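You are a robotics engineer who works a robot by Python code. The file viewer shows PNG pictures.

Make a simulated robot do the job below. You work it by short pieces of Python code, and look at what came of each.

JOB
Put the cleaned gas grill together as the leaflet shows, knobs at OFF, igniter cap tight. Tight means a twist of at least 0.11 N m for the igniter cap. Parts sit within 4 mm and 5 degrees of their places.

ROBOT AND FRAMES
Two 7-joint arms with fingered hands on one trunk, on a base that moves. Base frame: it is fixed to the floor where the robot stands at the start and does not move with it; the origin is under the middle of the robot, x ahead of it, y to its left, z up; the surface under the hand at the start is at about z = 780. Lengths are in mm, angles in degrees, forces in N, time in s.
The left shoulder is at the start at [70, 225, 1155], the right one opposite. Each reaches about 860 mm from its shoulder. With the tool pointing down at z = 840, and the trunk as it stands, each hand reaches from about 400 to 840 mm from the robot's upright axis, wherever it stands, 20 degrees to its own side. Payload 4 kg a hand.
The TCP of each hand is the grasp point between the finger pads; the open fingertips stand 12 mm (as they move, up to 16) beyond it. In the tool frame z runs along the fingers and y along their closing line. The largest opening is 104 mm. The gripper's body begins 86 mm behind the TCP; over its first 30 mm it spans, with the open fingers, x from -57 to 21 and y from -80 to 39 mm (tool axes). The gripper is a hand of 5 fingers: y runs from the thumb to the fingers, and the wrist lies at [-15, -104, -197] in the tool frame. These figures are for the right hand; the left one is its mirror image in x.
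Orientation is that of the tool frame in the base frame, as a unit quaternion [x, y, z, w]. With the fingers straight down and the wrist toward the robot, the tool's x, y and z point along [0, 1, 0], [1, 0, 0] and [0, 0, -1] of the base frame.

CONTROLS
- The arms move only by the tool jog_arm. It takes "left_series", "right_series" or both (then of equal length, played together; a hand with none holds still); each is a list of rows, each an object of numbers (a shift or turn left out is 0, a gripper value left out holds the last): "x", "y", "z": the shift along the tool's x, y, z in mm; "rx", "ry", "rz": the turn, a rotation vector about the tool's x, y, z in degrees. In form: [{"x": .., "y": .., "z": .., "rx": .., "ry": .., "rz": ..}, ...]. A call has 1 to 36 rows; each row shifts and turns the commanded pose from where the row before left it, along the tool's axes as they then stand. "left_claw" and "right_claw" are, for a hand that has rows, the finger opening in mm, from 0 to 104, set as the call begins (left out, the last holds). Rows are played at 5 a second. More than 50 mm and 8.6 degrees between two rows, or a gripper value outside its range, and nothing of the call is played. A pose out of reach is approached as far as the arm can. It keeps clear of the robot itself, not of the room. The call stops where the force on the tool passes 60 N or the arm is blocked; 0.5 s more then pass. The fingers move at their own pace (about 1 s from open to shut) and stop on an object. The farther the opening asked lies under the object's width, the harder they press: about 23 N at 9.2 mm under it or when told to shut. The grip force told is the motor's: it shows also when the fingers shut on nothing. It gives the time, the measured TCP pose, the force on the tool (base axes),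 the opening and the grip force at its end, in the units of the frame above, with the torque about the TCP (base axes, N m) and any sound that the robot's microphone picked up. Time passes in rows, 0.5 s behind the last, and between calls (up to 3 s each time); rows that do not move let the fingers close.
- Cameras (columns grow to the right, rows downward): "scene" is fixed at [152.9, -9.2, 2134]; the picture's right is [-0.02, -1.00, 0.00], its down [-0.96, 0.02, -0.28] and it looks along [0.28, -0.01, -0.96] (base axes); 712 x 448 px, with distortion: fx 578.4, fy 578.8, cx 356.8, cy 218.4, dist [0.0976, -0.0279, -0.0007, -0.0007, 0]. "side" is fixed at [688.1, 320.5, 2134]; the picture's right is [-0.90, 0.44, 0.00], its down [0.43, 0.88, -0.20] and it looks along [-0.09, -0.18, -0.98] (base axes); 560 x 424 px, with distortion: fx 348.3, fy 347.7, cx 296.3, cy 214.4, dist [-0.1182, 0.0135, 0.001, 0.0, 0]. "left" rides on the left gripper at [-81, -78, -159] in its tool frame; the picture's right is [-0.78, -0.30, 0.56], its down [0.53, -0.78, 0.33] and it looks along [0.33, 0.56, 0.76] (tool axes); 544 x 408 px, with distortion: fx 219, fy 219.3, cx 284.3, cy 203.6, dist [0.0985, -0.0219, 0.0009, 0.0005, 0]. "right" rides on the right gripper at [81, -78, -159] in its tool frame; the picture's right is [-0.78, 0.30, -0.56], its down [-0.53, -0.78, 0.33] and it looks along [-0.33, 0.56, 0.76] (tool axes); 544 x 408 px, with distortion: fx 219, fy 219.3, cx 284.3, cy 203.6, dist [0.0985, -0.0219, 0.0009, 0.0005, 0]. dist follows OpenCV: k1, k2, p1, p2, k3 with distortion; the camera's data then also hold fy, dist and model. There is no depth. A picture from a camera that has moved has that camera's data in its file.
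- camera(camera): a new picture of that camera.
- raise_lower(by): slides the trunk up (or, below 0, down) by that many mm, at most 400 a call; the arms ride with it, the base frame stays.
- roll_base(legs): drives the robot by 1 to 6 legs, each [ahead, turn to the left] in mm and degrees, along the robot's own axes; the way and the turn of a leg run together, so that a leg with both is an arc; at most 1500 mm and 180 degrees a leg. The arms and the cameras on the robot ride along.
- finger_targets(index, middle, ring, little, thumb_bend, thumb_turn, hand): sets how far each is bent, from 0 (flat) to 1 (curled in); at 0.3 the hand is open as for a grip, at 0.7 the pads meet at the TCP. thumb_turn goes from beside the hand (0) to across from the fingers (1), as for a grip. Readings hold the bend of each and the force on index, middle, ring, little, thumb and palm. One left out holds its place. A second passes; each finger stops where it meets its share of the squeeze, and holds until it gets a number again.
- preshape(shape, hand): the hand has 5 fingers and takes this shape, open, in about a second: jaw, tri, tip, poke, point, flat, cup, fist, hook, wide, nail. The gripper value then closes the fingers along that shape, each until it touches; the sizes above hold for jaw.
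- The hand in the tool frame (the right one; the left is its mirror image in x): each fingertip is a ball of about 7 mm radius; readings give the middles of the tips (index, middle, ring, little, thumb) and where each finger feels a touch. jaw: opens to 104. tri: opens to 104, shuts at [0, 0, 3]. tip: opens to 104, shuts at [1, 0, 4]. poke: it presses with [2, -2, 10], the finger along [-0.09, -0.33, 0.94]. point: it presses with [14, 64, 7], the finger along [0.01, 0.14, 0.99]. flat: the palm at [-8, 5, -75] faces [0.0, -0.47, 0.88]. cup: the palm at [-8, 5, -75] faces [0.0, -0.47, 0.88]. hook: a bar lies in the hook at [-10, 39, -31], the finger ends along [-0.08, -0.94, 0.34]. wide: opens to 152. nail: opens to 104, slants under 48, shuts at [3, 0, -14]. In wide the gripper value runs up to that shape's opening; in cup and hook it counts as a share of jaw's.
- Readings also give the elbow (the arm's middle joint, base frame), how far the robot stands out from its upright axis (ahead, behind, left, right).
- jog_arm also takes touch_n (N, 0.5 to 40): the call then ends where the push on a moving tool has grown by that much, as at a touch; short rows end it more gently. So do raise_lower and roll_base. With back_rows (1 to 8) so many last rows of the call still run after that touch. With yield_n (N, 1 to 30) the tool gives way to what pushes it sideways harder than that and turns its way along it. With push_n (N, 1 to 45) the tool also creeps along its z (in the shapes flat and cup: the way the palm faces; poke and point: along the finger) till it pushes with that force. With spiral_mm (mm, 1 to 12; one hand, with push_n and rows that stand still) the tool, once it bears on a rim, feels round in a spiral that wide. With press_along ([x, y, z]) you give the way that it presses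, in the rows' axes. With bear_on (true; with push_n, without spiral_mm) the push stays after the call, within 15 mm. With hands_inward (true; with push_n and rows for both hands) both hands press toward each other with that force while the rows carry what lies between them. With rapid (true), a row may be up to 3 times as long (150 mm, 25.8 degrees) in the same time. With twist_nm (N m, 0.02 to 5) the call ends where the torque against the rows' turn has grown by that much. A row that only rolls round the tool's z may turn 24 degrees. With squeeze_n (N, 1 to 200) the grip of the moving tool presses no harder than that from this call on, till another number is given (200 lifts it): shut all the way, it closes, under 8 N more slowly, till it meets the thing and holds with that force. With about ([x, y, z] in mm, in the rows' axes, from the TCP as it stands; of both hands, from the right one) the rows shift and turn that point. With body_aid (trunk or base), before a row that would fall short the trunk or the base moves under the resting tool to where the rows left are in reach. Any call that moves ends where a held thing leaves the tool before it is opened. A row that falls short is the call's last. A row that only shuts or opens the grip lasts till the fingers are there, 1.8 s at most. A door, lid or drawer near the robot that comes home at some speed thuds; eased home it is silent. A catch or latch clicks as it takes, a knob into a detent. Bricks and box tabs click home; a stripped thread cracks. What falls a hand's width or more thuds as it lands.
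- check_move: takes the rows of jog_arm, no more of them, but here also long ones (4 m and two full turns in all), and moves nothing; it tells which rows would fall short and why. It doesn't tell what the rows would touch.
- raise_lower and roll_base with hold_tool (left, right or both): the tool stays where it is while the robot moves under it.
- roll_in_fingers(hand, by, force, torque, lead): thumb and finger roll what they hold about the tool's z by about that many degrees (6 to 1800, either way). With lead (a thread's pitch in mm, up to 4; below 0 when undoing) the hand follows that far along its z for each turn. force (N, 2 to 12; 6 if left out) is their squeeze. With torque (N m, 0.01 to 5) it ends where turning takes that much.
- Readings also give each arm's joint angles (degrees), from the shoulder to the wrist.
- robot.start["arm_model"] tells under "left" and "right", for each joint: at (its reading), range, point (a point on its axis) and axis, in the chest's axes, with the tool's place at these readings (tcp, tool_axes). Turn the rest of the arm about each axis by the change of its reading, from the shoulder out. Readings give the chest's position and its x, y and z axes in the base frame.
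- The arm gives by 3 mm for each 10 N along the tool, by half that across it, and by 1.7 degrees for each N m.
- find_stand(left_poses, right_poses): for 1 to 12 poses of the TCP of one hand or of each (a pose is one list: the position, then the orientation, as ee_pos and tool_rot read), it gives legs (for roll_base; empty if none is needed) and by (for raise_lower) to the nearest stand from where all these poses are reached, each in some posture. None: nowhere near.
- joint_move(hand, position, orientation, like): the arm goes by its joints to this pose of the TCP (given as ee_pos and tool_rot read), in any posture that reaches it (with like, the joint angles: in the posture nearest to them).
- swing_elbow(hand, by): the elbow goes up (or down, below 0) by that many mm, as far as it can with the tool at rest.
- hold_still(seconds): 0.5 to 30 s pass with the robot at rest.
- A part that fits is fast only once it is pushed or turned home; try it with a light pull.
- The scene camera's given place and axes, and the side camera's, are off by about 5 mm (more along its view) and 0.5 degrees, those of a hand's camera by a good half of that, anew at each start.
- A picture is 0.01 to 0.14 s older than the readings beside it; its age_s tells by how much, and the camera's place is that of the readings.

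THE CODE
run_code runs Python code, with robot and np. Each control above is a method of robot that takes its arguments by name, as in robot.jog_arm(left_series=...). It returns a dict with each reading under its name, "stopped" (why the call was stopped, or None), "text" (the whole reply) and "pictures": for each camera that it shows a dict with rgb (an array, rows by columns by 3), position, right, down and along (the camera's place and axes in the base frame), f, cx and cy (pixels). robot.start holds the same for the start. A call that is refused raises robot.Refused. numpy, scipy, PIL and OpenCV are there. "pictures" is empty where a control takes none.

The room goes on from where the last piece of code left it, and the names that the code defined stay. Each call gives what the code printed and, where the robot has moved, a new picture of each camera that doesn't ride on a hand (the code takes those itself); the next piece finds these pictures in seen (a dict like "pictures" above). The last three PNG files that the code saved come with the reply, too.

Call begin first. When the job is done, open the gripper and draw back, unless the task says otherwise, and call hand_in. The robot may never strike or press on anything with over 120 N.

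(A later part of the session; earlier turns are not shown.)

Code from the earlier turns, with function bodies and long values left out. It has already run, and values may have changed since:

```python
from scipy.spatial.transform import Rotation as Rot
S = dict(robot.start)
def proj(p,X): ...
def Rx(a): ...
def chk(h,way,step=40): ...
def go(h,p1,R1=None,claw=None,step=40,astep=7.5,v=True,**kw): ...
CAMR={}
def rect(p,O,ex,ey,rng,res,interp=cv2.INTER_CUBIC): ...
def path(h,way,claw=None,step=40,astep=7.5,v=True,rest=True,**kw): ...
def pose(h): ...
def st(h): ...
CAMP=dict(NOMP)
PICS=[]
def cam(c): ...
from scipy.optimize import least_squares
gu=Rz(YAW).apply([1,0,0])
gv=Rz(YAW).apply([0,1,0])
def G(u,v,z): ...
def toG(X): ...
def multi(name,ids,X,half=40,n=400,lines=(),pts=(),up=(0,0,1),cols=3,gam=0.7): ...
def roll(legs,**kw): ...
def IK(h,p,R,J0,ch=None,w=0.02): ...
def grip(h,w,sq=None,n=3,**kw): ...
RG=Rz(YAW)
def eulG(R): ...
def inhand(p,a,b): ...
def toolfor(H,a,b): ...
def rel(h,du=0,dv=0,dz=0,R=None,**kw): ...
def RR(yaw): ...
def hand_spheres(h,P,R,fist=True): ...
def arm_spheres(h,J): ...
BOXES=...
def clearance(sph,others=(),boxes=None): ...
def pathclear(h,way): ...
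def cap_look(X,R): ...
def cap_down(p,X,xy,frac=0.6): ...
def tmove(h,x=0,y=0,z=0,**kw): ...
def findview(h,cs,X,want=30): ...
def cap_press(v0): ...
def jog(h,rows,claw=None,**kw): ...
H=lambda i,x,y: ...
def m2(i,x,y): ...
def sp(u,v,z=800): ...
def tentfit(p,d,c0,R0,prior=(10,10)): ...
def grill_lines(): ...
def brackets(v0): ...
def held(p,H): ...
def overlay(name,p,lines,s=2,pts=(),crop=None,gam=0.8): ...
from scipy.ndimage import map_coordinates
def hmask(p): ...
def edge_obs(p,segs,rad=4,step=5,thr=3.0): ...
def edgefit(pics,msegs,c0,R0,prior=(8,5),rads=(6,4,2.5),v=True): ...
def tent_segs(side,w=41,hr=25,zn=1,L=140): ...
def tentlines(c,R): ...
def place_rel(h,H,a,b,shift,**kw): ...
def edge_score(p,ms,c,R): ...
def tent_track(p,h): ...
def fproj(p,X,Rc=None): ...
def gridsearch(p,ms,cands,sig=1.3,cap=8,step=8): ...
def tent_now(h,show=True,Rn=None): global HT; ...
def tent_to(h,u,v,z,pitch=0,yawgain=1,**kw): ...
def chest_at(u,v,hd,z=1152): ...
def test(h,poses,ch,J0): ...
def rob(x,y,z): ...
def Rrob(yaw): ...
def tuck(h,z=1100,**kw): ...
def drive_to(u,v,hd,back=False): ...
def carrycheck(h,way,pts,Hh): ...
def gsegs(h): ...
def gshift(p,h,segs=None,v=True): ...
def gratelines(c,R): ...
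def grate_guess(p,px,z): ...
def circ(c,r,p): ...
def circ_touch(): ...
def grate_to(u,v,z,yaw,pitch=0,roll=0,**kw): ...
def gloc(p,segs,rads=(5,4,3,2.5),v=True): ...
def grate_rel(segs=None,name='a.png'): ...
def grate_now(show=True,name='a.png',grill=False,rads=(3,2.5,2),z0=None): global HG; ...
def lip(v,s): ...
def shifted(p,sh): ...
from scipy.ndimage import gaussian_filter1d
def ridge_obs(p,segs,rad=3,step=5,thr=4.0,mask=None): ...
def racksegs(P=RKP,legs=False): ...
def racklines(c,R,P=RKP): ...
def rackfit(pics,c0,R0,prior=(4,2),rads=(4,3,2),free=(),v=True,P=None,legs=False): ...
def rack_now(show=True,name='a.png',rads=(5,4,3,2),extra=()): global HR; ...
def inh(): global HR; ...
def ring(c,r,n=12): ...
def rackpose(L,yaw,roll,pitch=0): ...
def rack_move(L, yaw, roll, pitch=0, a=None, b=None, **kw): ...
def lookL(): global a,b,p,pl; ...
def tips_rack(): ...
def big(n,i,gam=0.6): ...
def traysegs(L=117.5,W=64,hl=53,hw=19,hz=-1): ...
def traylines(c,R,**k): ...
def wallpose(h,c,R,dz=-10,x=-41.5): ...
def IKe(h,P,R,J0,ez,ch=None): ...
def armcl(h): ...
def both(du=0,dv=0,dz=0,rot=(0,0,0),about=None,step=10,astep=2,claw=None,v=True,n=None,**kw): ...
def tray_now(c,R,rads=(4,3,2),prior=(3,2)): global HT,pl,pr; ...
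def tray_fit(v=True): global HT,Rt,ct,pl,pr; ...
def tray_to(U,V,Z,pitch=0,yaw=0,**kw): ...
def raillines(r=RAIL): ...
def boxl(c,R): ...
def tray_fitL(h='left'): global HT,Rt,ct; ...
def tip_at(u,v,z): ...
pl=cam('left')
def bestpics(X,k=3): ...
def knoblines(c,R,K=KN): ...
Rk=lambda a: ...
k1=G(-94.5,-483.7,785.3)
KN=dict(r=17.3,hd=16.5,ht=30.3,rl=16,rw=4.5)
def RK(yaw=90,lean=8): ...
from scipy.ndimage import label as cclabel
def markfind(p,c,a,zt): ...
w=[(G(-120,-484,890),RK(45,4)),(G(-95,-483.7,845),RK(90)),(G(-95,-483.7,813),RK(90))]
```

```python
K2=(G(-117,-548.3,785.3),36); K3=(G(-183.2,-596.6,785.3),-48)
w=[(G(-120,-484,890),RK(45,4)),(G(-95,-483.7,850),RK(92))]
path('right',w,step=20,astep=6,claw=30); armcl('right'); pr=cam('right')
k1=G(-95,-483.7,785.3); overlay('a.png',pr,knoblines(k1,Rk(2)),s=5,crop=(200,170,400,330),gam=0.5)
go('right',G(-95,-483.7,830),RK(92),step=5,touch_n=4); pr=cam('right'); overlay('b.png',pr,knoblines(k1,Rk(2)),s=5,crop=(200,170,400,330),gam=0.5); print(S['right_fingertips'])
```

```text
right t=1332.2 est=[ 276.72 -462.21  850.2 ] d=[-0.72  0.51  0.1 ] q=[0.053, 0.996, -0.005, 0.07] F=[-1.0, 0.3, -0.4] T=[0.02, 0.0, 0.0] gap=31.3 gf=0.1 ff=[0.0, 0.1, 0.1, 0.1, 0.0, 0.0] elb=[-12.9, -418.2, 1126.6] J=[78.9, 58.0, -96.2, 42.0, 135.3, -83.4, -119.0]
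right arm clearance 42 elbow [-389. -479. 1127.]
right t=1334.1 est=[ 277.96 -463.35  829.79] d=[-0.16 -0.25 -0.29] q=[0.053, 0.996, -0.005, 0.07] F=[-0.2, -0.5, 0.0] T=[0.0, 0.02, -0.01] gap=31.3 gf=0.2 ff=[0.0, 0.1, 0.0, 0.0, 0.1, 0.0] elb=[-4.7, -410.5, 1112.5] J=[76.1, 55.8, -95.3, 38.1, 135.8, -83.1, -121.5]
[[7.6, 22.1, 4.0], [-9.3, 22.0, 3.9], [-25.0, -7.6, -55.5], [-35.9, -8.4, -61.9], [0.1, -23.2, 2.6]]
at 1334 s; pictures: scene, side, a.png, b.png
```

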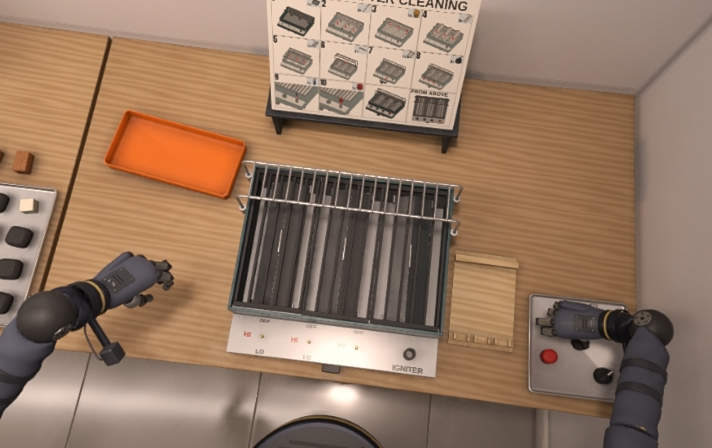

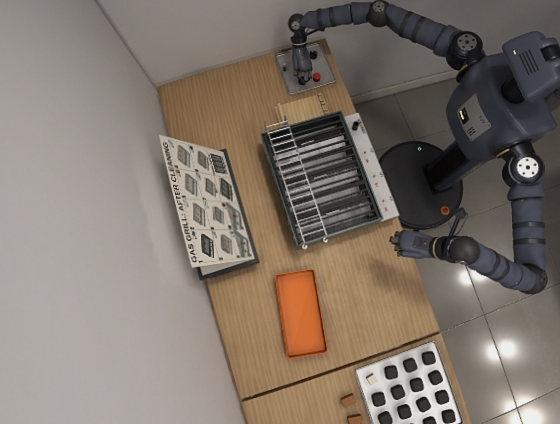

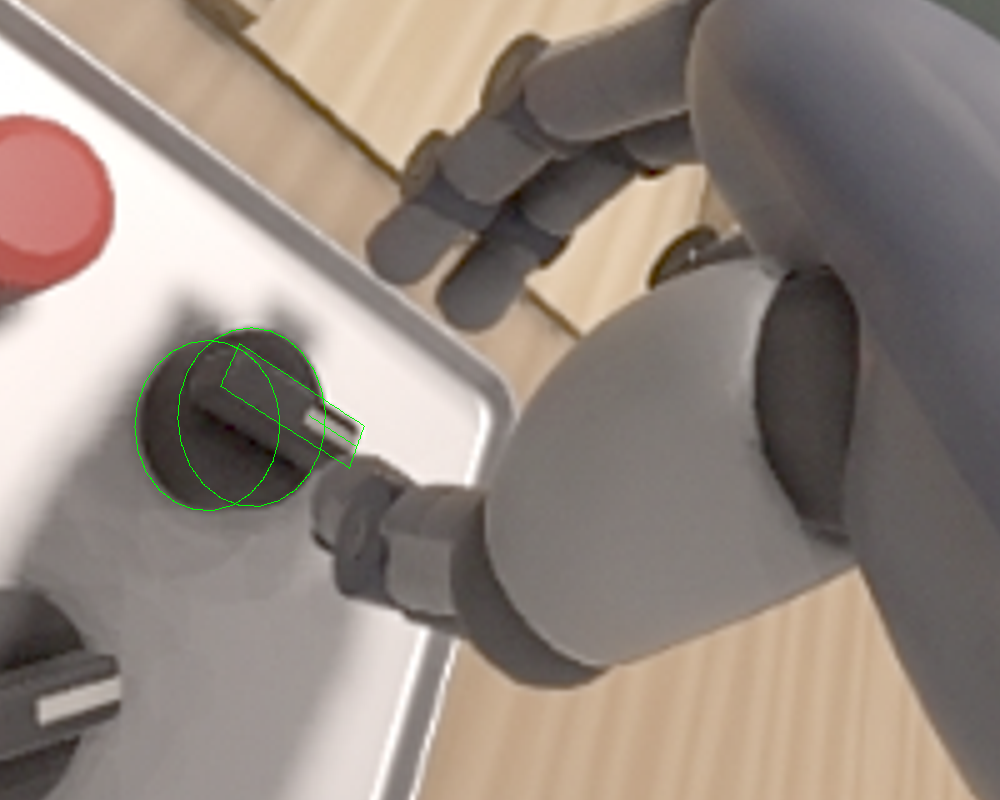

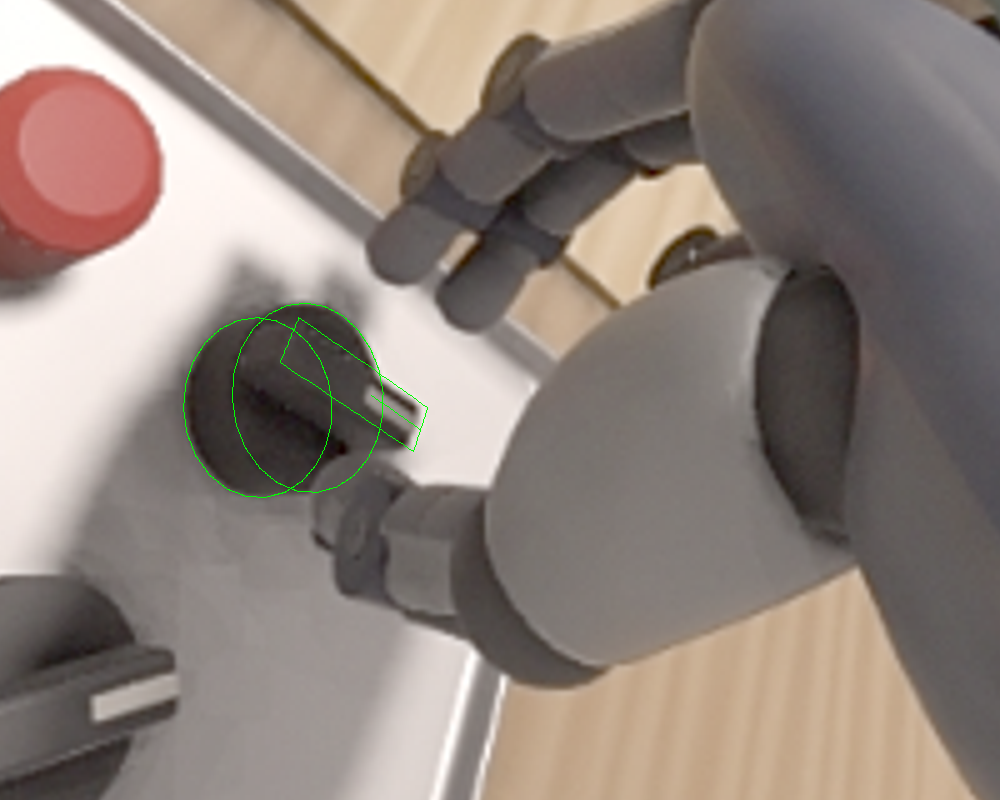

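```python
KN['ht']=29.5
grip('right',17,200,2)
r=rel('right',0,0,-22,step=1.5,touch_n=2.5); print(toG(pose('right')[0]),S['right_touch'] if r['stopped'] else None)
rel('right',0,0,0.7,step=1,v=False)
grip('right',0,200,5); print(S['right_touch']); pr=cam('right'); HK=inhand(pr,k1,Rk(2))
rel('right',0,0,12,step=3); print(S['right_touch']); pr2=cam('right')
multi('a.png',[pr['id']],k1+[0,0,15],35,n=600,lines=knoblines(k1,Rk(2)),gam=0.45,up=gu)
a,b=held(pr2,HK); multi('b.png',[pr2['id']],a+[0,0,15],35,n=600,lines=knoblines(a,b),gam=0.45,up=gu); print(HK[0])
```

```text
right t=1336.1 est=[ 277.96 -463.35  829.79] d=[-0.26 -0.25 -0.19] q=[0.053, 0.996, -0.005, 0.07] F=[-0.2, -1.0, -0.3] T=[0.0, -0.01, 0.0] gap=13.5 gf=0.1 ff=[0.0, 0.1, 0.0, 0.0, 0.1, 0.0] elb=[-4.7, -410.5, 1112.5] J=[76.1, 55.8, -95.3, 38.1, 135.8, -83.1, -121.5]
   tips [[9.6, 15.3, 3.5], [-9.3, 15.3, 3.9], [-25.0, -7.3, -56.3], [-37.6, -7.6, -62.6], [-0.4, -14.7, 2.9]]
STOPPED stopped in row 14 (right hand): the force on the tool changed by as much as was asked; the commanded pose now lies on the row's line, as far along as the tool got
right t=1340.0 est=[ 277.96 -463.35  812.  ] d=[ 0.84 -0.45 -0.1 ] q=[0.053, 0.996, -0.005, 0.07] F=[-0.3, 0.4, 0.7] T=[0.01, 0.01, 0.0] gap=16.9 gf=0.0 ff=[0.5, 0.1, 0.0, 0.0, 0.0, 0.0] elb=[5.8, -405.8, 1105.5] J=[74.1, 53.5, -96.4, 33.9, 137.9, -82.7, -124.3]
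   err [ 0.    0.   -4.21]
[ -95.09 -483.89  812.  ] [[10.0, 16.5, 11.8], None, None, None, None]
right t=1343.3 est=[ 277.45 -463.59  813.25] d=[-0.85 -0.41  0.25] q=[0.053, 0.996, -0.005, 0.07] F=[0.1, 0.0, -0.4] T=[-0.02, -0.01, -0.02] gap=4.2 gf=23.1 ff=[11.1, 11.9, 0.0, 0.1, 22.1, 0.0] elb=[3.3, -408.2, 1105.5] J=[74.2, 53.9, -96.4, 34.6, 137.8, -82.6, -124.1]
   tips [[7.8, 7.5, 3.8], [-6.5, 9.3, 3.6], [-25.6, -5.8, -65.5], [-37.3, -6.2, -69.6], [0.2, -10.5, 1.4]]
[[6.8, 3.9, 4.3], [-5.1, 5.1, 2.4], None, None, [-0.2, -5.6, 2.1]]
right t=1345.1 est=[ 277.77 -464.01  825.39] d=[ 0.73 -0.99  0.21] q=[0.053, 0.996, -0.005, 0.07] F=[0.1, -0.2, -0.5] T=[0.01, -0.02, 0.01] gap=3.7 gf=22.9 ff=[10.0, 12.3, 0.0, 0.0, 21.7, 0.1] elb=[2.7, -409.8, 1110.5] J=[75.6, 54.9, -96.1, 36.4, 136.8, -83.0, -122.6]
[[6.8, 3.8, 4.0], [-5.8, 3.9, 2.2], None, None, [0.1, -5.9, 1.6]]
[ 3.33  0.52 27.76]
at 1345 s; pictures: scene, side, a.png, b.png
```

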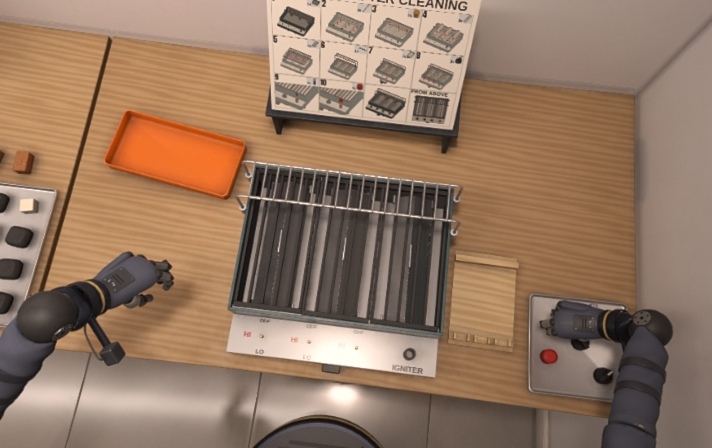

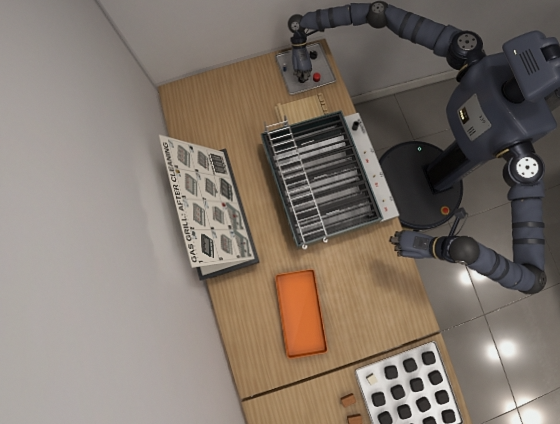

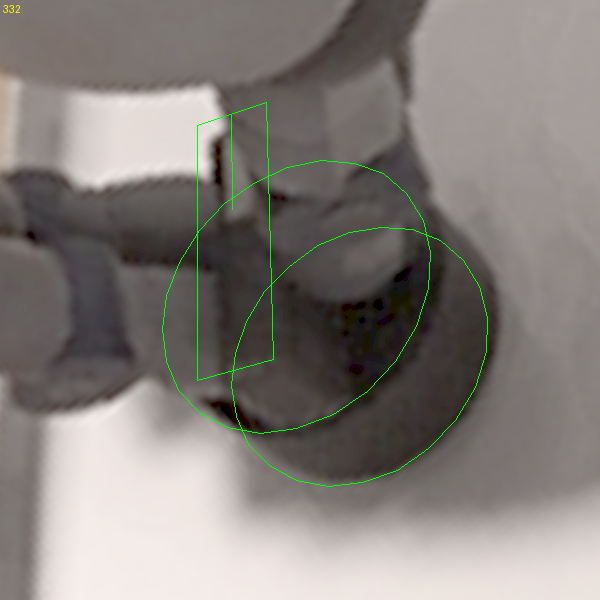

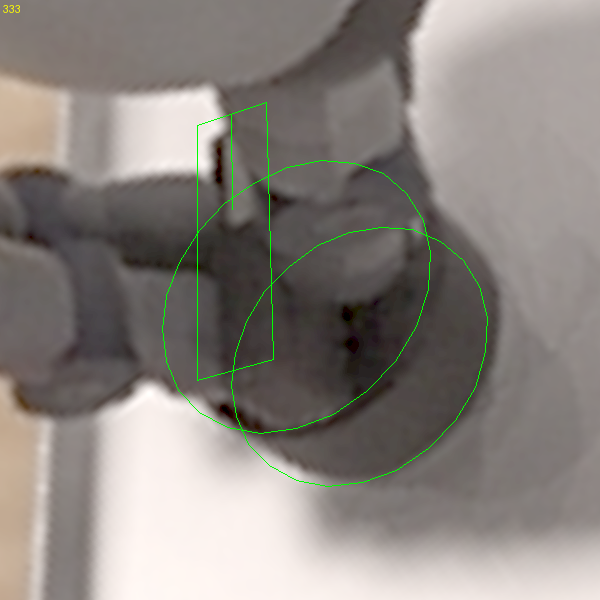

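```python
HK=(HK[0]+np.array([0,-1.2,0]),HK[1])
STEM=[G(-201,151,908.5),G(-201,51.5,908.5),G(-201,-48,908.5)]
def kpose(k,dz,du=0,dv=0,yaw=0): return toolfor(HK,STEM[k]+gu*du+gv*dv+[0,0,dz],Rk(yaw))
BOXES[1]=(-245,-157,-218,218,782,890); BOXES.append((-215,-191,-171,-147,890,929)); BOXES+= [(-205,-197,v_-4,v_+4,890,909) for v_ in (151,51.5,-48)]
w=[(G(-130,-470,900),RK(90)),(G(-220,-340,1000),RK(85)),(G(-225,-100,1000),RK(90)),kpose(2,25)]
print(chk('right',w)[:100],pathclear('right',w)); path('right',w,step=25,astep=6); armcl('right')
X=STEM[2]+[0,0,5]
vp=findview('left',[X+gu*a_+gv*b_+[0,0,c_] for a_,b_,c_ in ((-75,100,25),(-90,120,30),(-100,140,40),(-120,160,50))],X,want=25)
```

```text
every row is in reach
right fingertips at the last pose, as now bent (base frame): [[225.0, -8.0, 95 25.313861667019147
right t=1351.2 est=[231.9  -16.59 961.59] d=[-0.7  -0.31  0.11] q=[0.067, 0.995, -0.003, 0.071] F=[0.3, -0.4, -0.2] T=[0.01, 0.0, 0.0] gap=2.5 gf=22.4 ff=[8.5, 12.8, 0.1, 0.0, 21.4, 0.1] elb=[44.1, -382.7, 1178.2] J=[94.5, 47.0, -95.5, 118.3, 98.8, -49.2, -24.9]
right arm clearance 166 elbow [-338. -436. 1178.]
view [-317.12 -128.72  876.08] turn 141 clear 32 93 [474. 105.] [-13.43  -0.59 -32.92 123.34  37.93 -64.88 117.87]
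[-276.    52.   938.5] -2.910411014142923 every row is in reach
left fingertips at the last pose, as now bent (base frame): [[118.0, -88.0, 86
view [-333.21 -102.12  865.09] turn 130 clear 39 99 [458.  80.] [-14.52   7.16 -32.41 125.25  43.05 -59.9  105.58]
[-291.    72.   943.5] -1.909178257273247 every row is in reach
left fingertips at the last pose, as now bent (base frame): [[107.0, -60.0, 85
view [-122.94   41.9  1017.  ] turn 78 clear 26 87 [482.  97.] [ 11.77  25.61 -30.84 128.7   15.23 -22.74 -31.29]
[-301.    92.   953.5] 25.743835042218464 every row is in reach
left fingertips at the last pose, as now bent (base frame): [[320.0, 43.0, 102
at 1351 s; pictures: scene, side
```

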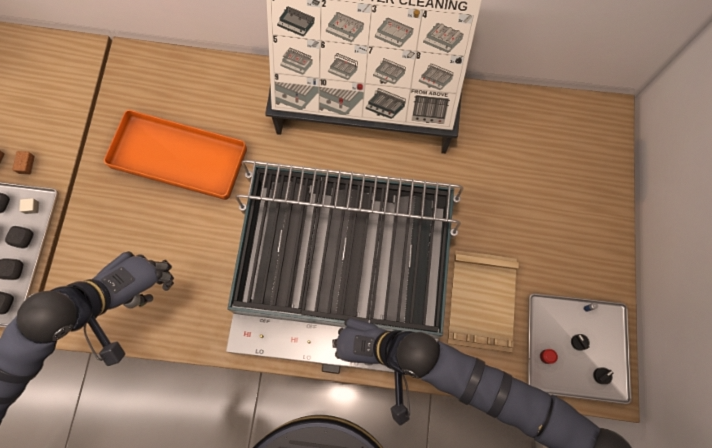

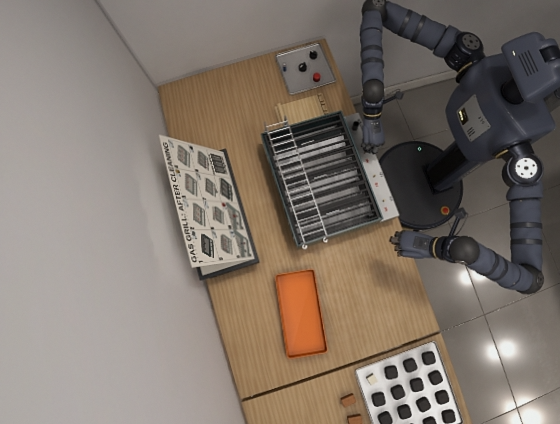

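```python
def viewlist(h,X,dist=(140,220),az=(95,150),el=(5,22),n=2500,want=40,seed=1,k=5):
    o='left' if h=='right' else 'right'; oth=hand_spheres(o,*pose(o),fist=False)+arm_spheres(o,S[o+'_joint angles'])
    rng=np.random.default_rng(seed); cand=[]; J0=np.array(S[h+'_joint angles']); R0=pose(h)[1]
    for _ in range(n):
        D=rng.uniform(*dist); A=np.radians(rng.uniform(*az)); E=np.radians(rng.uniform(*el)); c=X+D*(np.cos(E)*(np.cos(A)*gu+np.sin(A)*gv)+[0,0,np.sin(E)]); d=(X-c)/D
        u,v=(rng.uniform(340,490),rng.uniform(60,350)) if rng.random()<.5 else (rng.uniform(140,490),rng.uniform(45,120))
        if h=='right': u=568.6-u
        dc=np.array([(u-284.3)/219,(v-203.6)/219,1]); dc/=np.linalg.norm(dc); Rb=Rot.align_vectors([d],[dc])[0]*CAMR[h].inv()
        q=(Rb*R0.inv()).as_quat(); th=-2*np.arctan2(q[:3]@d,q[3])+rng.normal()*0.4
        R=Rot.from_rotvec(d*th)*Rb; P=c-R.apply(CAMP[h]); turn=np.degrees((R*R0.inv()).magnitude())
        if turn>75: continue
        cl=clearance(hand_spheres(h,P,R,fist=False),oth)
        if cl>want: cand.append((turn*0.5+D*0.5-min(cl,60)*0.5,P,R,cl,(u,v),D,np.degrees(A),np.degrees(E),turn))
    cand.sort(key=lambda t:t[0]); out=[]
    for sc_,P,R,cl,uv,D,A,E,turn in cand[:30]:
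        J,e=IK(h,P,R,J0); ca=clearance(arm_spheres(h,J),oth)
        if e<1 and ca>want: print(len(out),toG(P).round(),'turn',round(turn),'clear',round(cl),round(ca),np.round(uv),'D,az,el',round(D),round(A),round(E),J.round()); out.append((P,R))
        if len(out)>=k: break
    return out
vl=viewlist('left',X)
for q in vl[:3]: print(round(pathclear('left',[q])),chk('left',[q])[:40])
```

```text
at 1351 s; pictures: none, as the robot has not moved
```

```python
vl=viewlist('left',X,dist=(170,290),az=(80,165),el=(3,28),n=6000,want=35,k=8)
for q in vl[:4]: print(round(pathclear('left',[q])),chk('left',[q])[:40])
```

```text
0 [-210.  114.  982.] turn 55 clear 40 100 [489.  70.] D,az,el 200 162 26 [  41.   25.  -77.  143.  -37. -114.   34.]
1 [-228.  102.  989.] turn 63 clear 57 93 [425.  58.] D,az,el 210 165 16 [  41.   22.  -84.  142.  -48. -114.   19.]
2 [-221.   92. 1000.] turn 72 clear 62 113 [477. 102.] D,az,el 205 162 10 [  41.   31.  -93.  140.  -62. -100.   37.]
3 [-212.  100. 1000.] turn 57 clear 47 98 [439.  66.] D,az,el 212 162 24 [  45.   22.  -77.  143.  -33. -114.   18.]
4 [-216.  112.  990.] turn 68 clear 56 129 [479.  75.] D,az,el 212 156 10 [ 37.  36. -87. 143. -58. -95.  40.]
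5 [-200.   85.  978.] turn 69 clear 37 128 [450. 118.] D,az,el 195 158 7 [ 37.  36. -87. 138. -59. -87.  48.]
6 [-354.   48.  832.] turn 15 clear 35 120 [158.  53.] D,az,el 250 163 24 [ 38.  33. -70. 140.  36. -94.  55.]
7 [-202.   69.  999.] turn 73 clear 47 137 [481. 199.] D,az,el 210 155 10 [ 35.  43. -85. 138. -68. -71.  69.]
63 left hand would fall short: row 4, 5, 6,
57 left hand would fall short: row 4, 5, 6,
62 left hand would fall short: row 4, 5, 6,
47 left hand would fall short: row 5, 6, 7,
at 1351 s; pictures: scene, side
```

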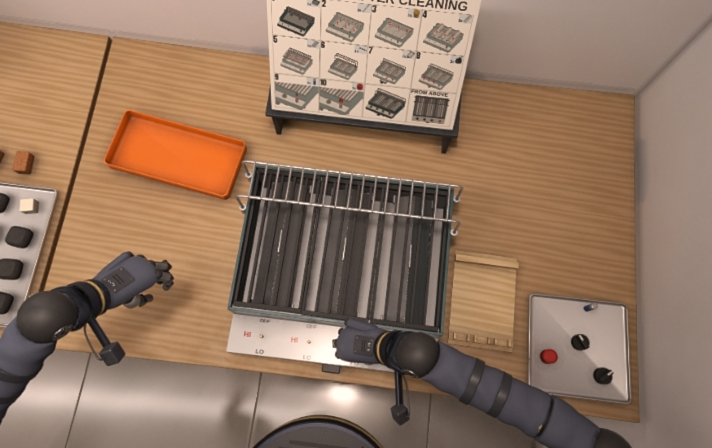

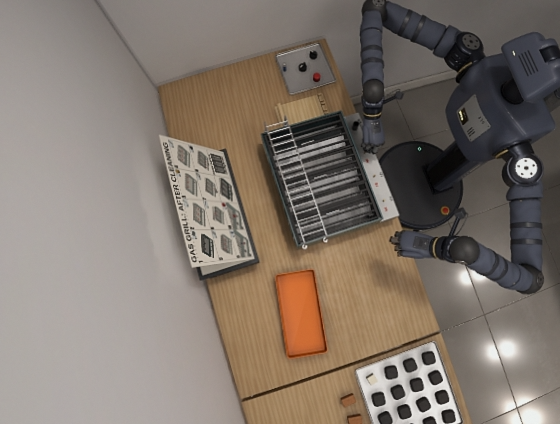

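```python
def lview(v,z=800,u=-328,dv=90): return (G(u,v+dv,z),RR(-90))
w=[(G(-330,250,1000),RR(-65)),(G(-340,120,900),RR(-88)),lview(-48)]
print(chk('left',w)[:100],pathclear('left',w))
path('left',w,step=25,astep=6); armcl('left'); st('right')
def look2(k,half=36,n=600):
    global pl,pr,ka,kb
    pl=cam('left'); pr=cam('right'); ka,kb=held(pr,HK); X=(STEM[k]+ka)/2
    L=knoblines(ka,kb)+[ring(STEM[k],3),[STEM[k],STEM[k]-[0,0,19.5]]]
    multi('a.png',[pl['id'],pr['id']],X,half,n=n,gam=0.5); multi('b.png',[pl['id'],pr['id']],X,half,n=n,lines=L,gam=0.5); print('knob',toG(ka),eulG(kb))
look2(2); big('c.png',pl['id'])
```

```text
left hand would fall short: row 7 (row 7: joint 4 at its end (1 is at the shoulder); short by 11.0 m 20.89821729050901
  [reset] left [ 20.77 161.65 164.6 ]
left t=1354.5 est=[140.6 251.3 964.6] d=[0. 0. 0.] q=[0.997, 0.073, -0.004, 0.0] F=[-0.2, 0.5, 0.2] T=[-0.02, 0.0, 0.0] gap=19.7 gf=0.1 ff=[0.0, 0.0, 0.1, 0.0, 0.1, 0.0] elb=[4.4, 633.5, 1135.2] J=[52.7, 83.0, -49.7, 143.7, 100.1, -59.8, -16.2]
   err [ -20.77 -161.65 -164.6 ]
left arm clearance 242 elbow [-517.  565. 1135.]
right t=1354.5 est=[231.9  -16.59 961.59] d=[-0.6  -0.21  0.11] q=[0.067, 0.995, -0.004, 0.071] F=[-0.3, 0.4, -0.2] T=[0.01, 0.02, 0.02] gap=2.7 gf=23.2 ff=[9.3, 12.4, 0.0, 0.0, 21.7, 0.1] elb=[44.3, -385.3, 1176.2] J=[95.4, 46.9, -96.0, 118.3, 99.5, -49.0, -25.0]
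knob [-201.76  -48.45  933.64] [ 0.05 -0.02  0.05]
at 1355 s; pictures: scene, side, a.png, b.png, c.png
```

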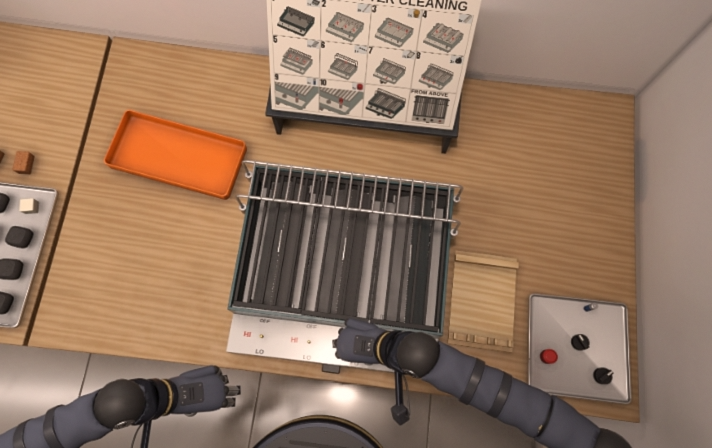

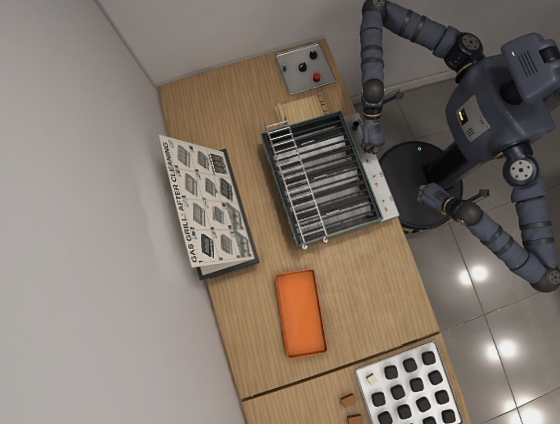

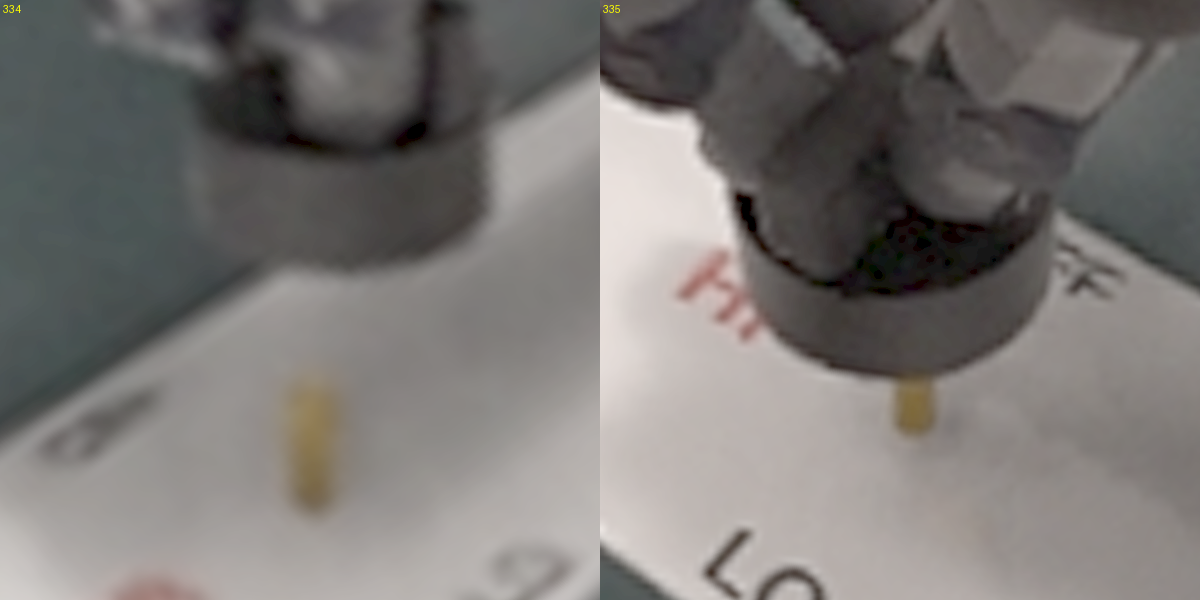

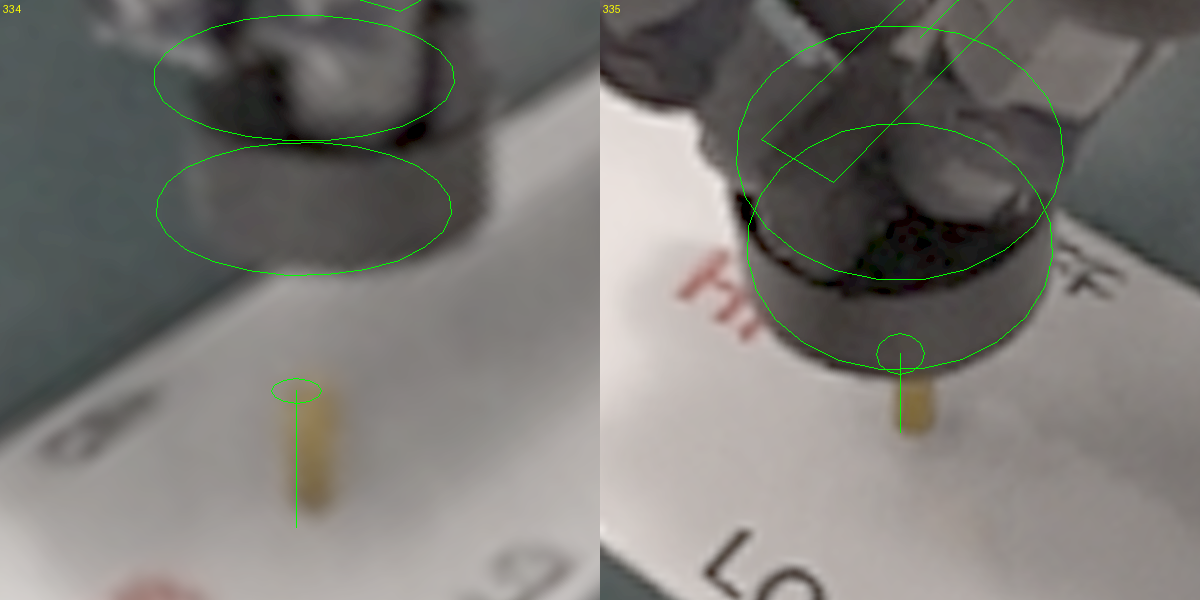

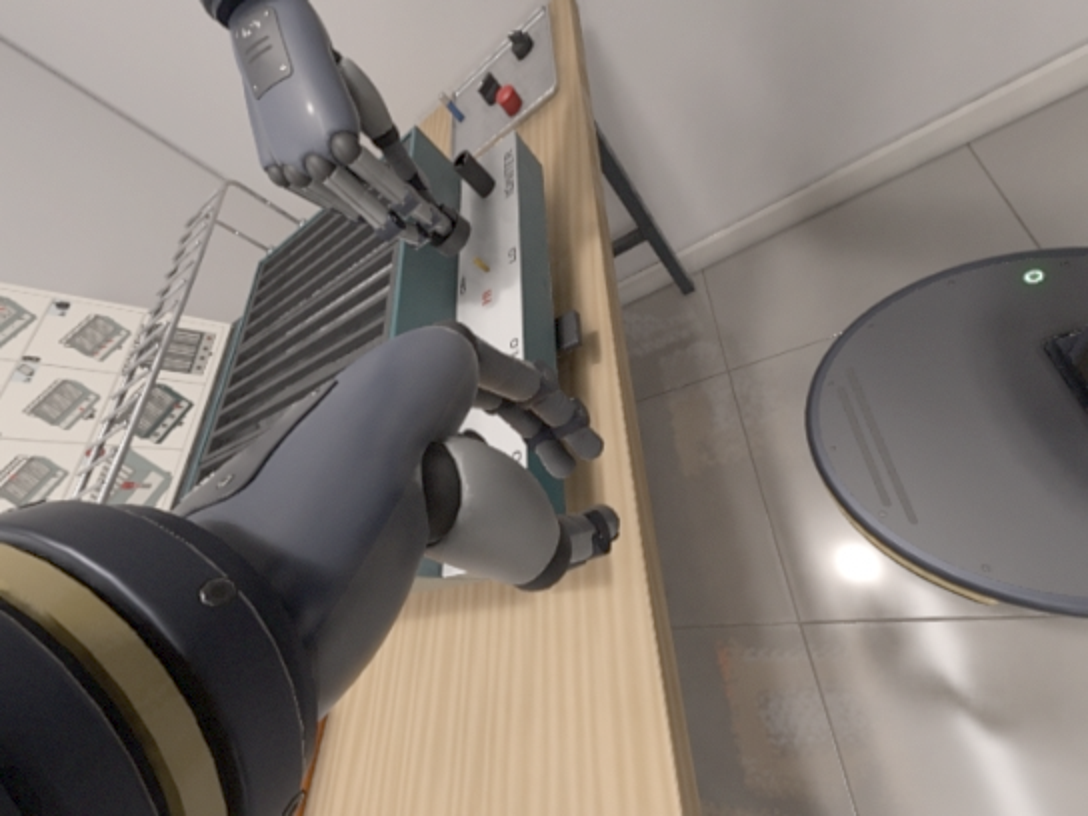

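```python
def safe(h,w,minc=12,**kw):
    t=chk(h,w); c=pathclear(h,w)
    if not t.startswith('every') or c<minc: print('NOT MOVED',round(c),t[:200]); return False
    path(h,w,**{**dict(step=25,astep=6),**kw}); return True
print(toG(pose('left')[0]))
ok=safe('left',[(G(-325,215,860),RR(-90)),(G(-330,130,810),RR(-90)),lview(-48,u=-332)])
if ok: armcl('left'); look2(2); big('c.png',pl['id'])
```

```text
[-329.73  204.97  964.6 ]
left t=1358.2 est=[115.95  90.59 799.41] d=[ 0.05  0.21 -0.31] q=[0.998, -0.066, 0.002, -0.001] F=[0.7, 0.5, 0.6] T=[-0.04, 0.0, -0.01] gap=19.7 gf=0.0 ff=[0.0, 0.0, 0.0, 0.1, 0.0, 0.0] elb=[104.9, 496.7, 964.2] J=[40.2, 41.7, -70.8, 128.7, 59.4, -62.3, -13.2]
left arm clearance 85 elbow [-399.  443.  964.]
knob [-202.25  -48.2   933.68] [ 0.07 -0.04  0.1 ]
at 1358 s; pictures: scene, side, a.png, b.png, c.png
```

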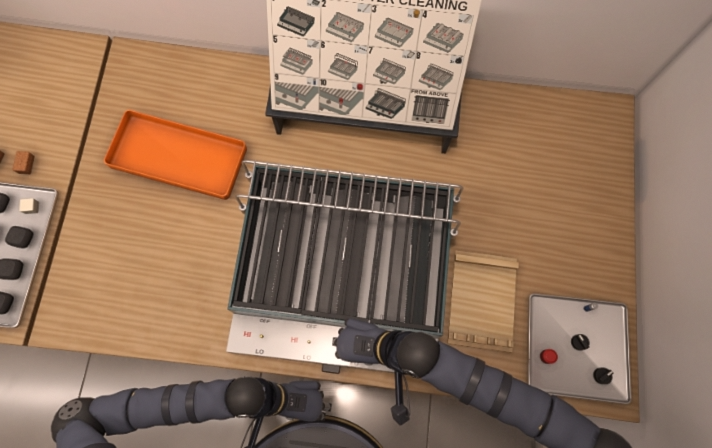

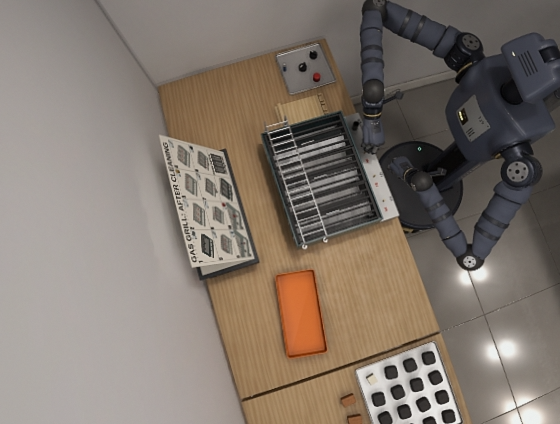

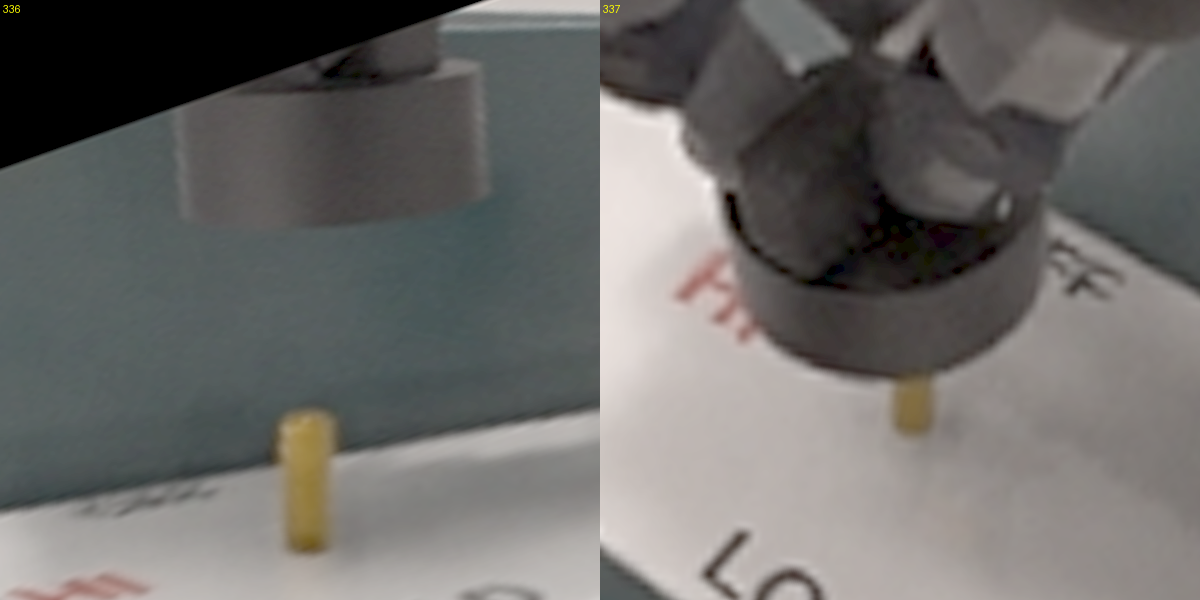

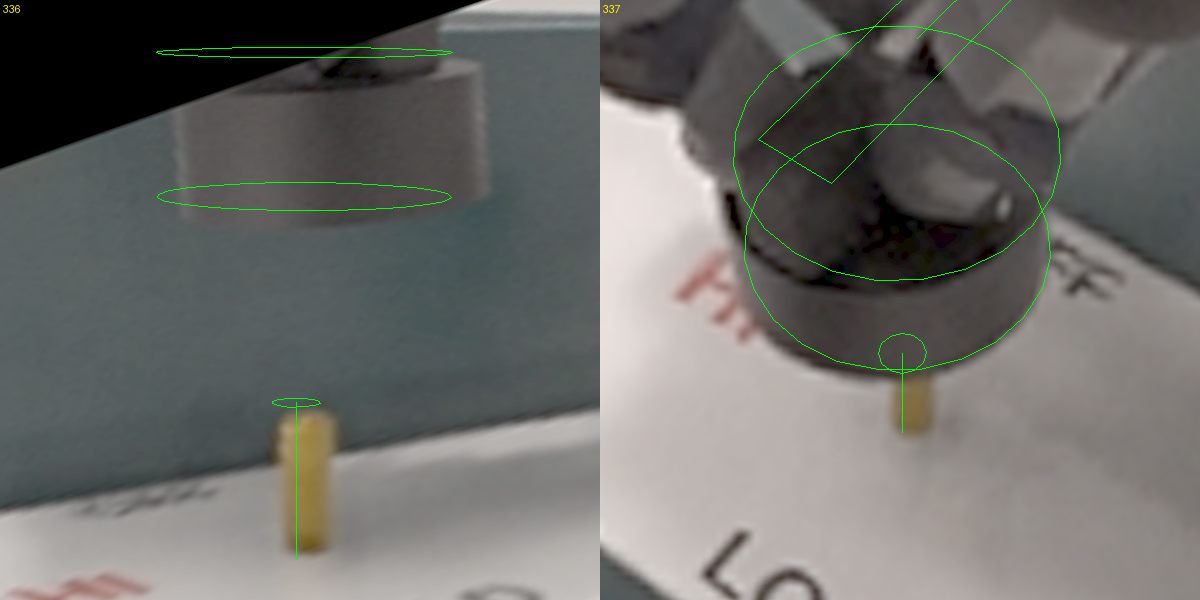

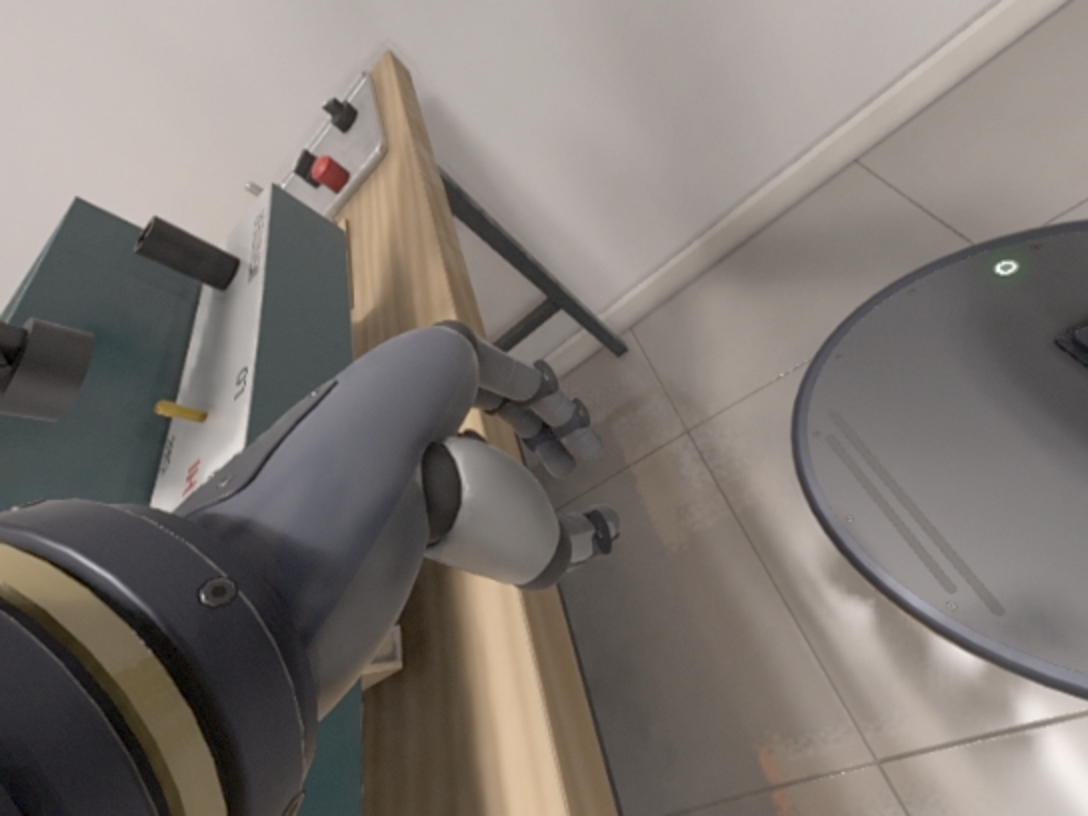

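```python
KN['r']=17.7
def cyl_obs(p,c,R,r,h,rad,top=True,thr=3.0,arc=80):
    img=np.sqrt(np.asarray(p['rgb']).astype(np.float32)/255)*255; d=R.inv().apply(p['position']-c); a0=np.arctan2(d[1],d[0]); be=np.arccos(r/np.hypot(d[0],d[1])); M=[]
    for t in np.radians(np.linspace(-arc,arc,21))+a0:
        for z in ((0,h) if top else (0,)): M.append(([r*np.cos(t),r*np.sin(t),z],[-np.sin(t),np.cos(t),0]))
    for s in (1,-1):
        for z in np.linspace(2,h-2,7): M.append(([r*np.cos(a0+s*be),r*np.sin(a0+s*be),z],[0,0,1]))
    out=[]; Hh,W=img.shape[:2]
    for m,t in M:
        X=c+R.apply(m); q,q2=proj(p,[X,X+R.apply(t)*0.1]); dd=(q2-q)/np.linalg.norm(q2-q); nn=np.array([-dd[1],dd[0]])
        if not(rad+2<q[0]<W-rad-3 and rad+2<q[1]<Hh-rad-3): continue
        ss=np.arange(-rad-2,rad+2.01,0.25)
        pr_=np.array([np.mean([map_coordinates(img[...,ch],[q[1]+nn[1]*ss+dd[1]*e,q[0]+nn[0]*ss+dd[0]*e],order=1) for e in(-1,0,1)],0) for ch in range(3)])
        g=np.linalg.norm(gaussian_filter1d(pr_,2.5,order=1,axis=1),axis=0)*4/1.7; ok=abs(ss)<=rad
        j=int(np.argmax(np.where(ok,g*np.exp(-.5*(ss/(rad*1.2))**2),-1)))
        while ok[j] and (g[j+1]>g[j] or g[j-1]>g[j]): j+=1 if g[j+1]>g[j] else -1
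        if ok[j] and g[j]>thr: out.append((np.array(m),q+nn*(ss[j]+0.125*(g[j-1]-g[j+1])/(g[j-1]-2*g[j]+g[j+1])),nn))
    return out
def cylfit(pics,c0,R0,r,h,rads=(4,3,2,1.5),prior=(4,5),**kw):
    x=np.zeros(5); mk=lambda x:(c0+x[:3],Rot.from_rotvec(np.radians([x[3],x[4],0]))*R0)
    for rad in rads:
        ob=[(p,cyl_obs(p,*mk(x),r,h,rad,**kw)) for p in pics]; ob=[(p,[np.array(v) for v in zip(*o)]) for p,o in ob if o]
        def f(x):
            c,R=mk(x); return np.r_[np.concatenate([((proj(p,c+R.apply(m))-q)*n).sum(1)/0.4 for p,(m,q,n) in ob]),x[:3]/prior[0],x[3:]/prior[1]]
        s=least_squares(f,x,loss='cauchy'); x=s.x
    c,R=mk(x); print('cyl',toG(c).round(1),eulG(R).round(1),'n',[len(o[0]) for _,o in ob],'med',round(float(np.median(abs(s.fun[:-5])))*0.4,2)); return c,R
def stem_shift(p,S0,z0=-18,z1=-2):
    "move the picture's camera sideways so that the brass stem lies on the axis through S0"
    d=S0-p['position']; e=np.cross(d,[0,0,1]); e/=np.linalg.norm(e)
    im=rect(p,S0,e,[0,0,1],(-10,10,z0,z1),0.1).astype(float); s=np.clip((im[...,0]+im[...,1])/2-im[...,2]*1.25-4,0,None); s[s<0.35*s.max()]=0
    off=(s.sum(0)@(-10+np.arange(s.shape[1])*0.1))/max(s.sum(),1e-6)
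    q=dict(p); q['position']=p['position']-e*off
    if 'P' in p: q['P']=p['P']-e*off
    return q,off,e
def look2(k,half=36,n=600,rads=(4,3,2,1.5),show=True):
    global pl,pr,ka,kb,HK
    pl=cam('left'); pr=cam('right'); ql,o1,_=stem_shift(pl,STEM[k]); qr,o2,_=stem_shift(pr,STEM[k],-22,-12)
    ka,kb=cylfit([ql,qr],*held(qr,HK),KN['r'],KN['hd'],rads=rads); HK=inhand(qr,ka,kb); print('  stem offsets',round(o1,1),round(o2,1),'knob - stem',RG.inv().apply(ka-STEM[k]).round(1),'tilt',eulG(kb).round(1))
    if show:
        PICS.append(ql); PICS.append(qr); i=len(PICS); X=(STEM[k]+ka)/2; L=knoblines(ka,kb)+[ring(STEM[k],3),[STEM[k],STEM[k]-[0,0,19.5]]]
        multi('a.png',[i-2,i-1],X,half,n=n,gam=0.5); multi('b.png',[i-2,i-1],X,half,n=n,lines=L,gam=0.5)
a,b=held(pr,HK); Q=Rot.from_rotvec(gv*np.radians(5)); piv=a+[0,0,24]; HK=inhand(pr,piv+Q.apply(a-piv)-gu*1,Q*b)
look2(2)
```

```text
cyl [-204.6  -47.6  933.7] [-4.2 -2.2 -0. ] n [32, 52] med 0.28
  stem offsets 1.2 1.3 knob - stem [-3.6  0.4 25.2] tilt [-4.2 -2.2 -0. ]
at 1358 s; pictures: a.png, b.png
```

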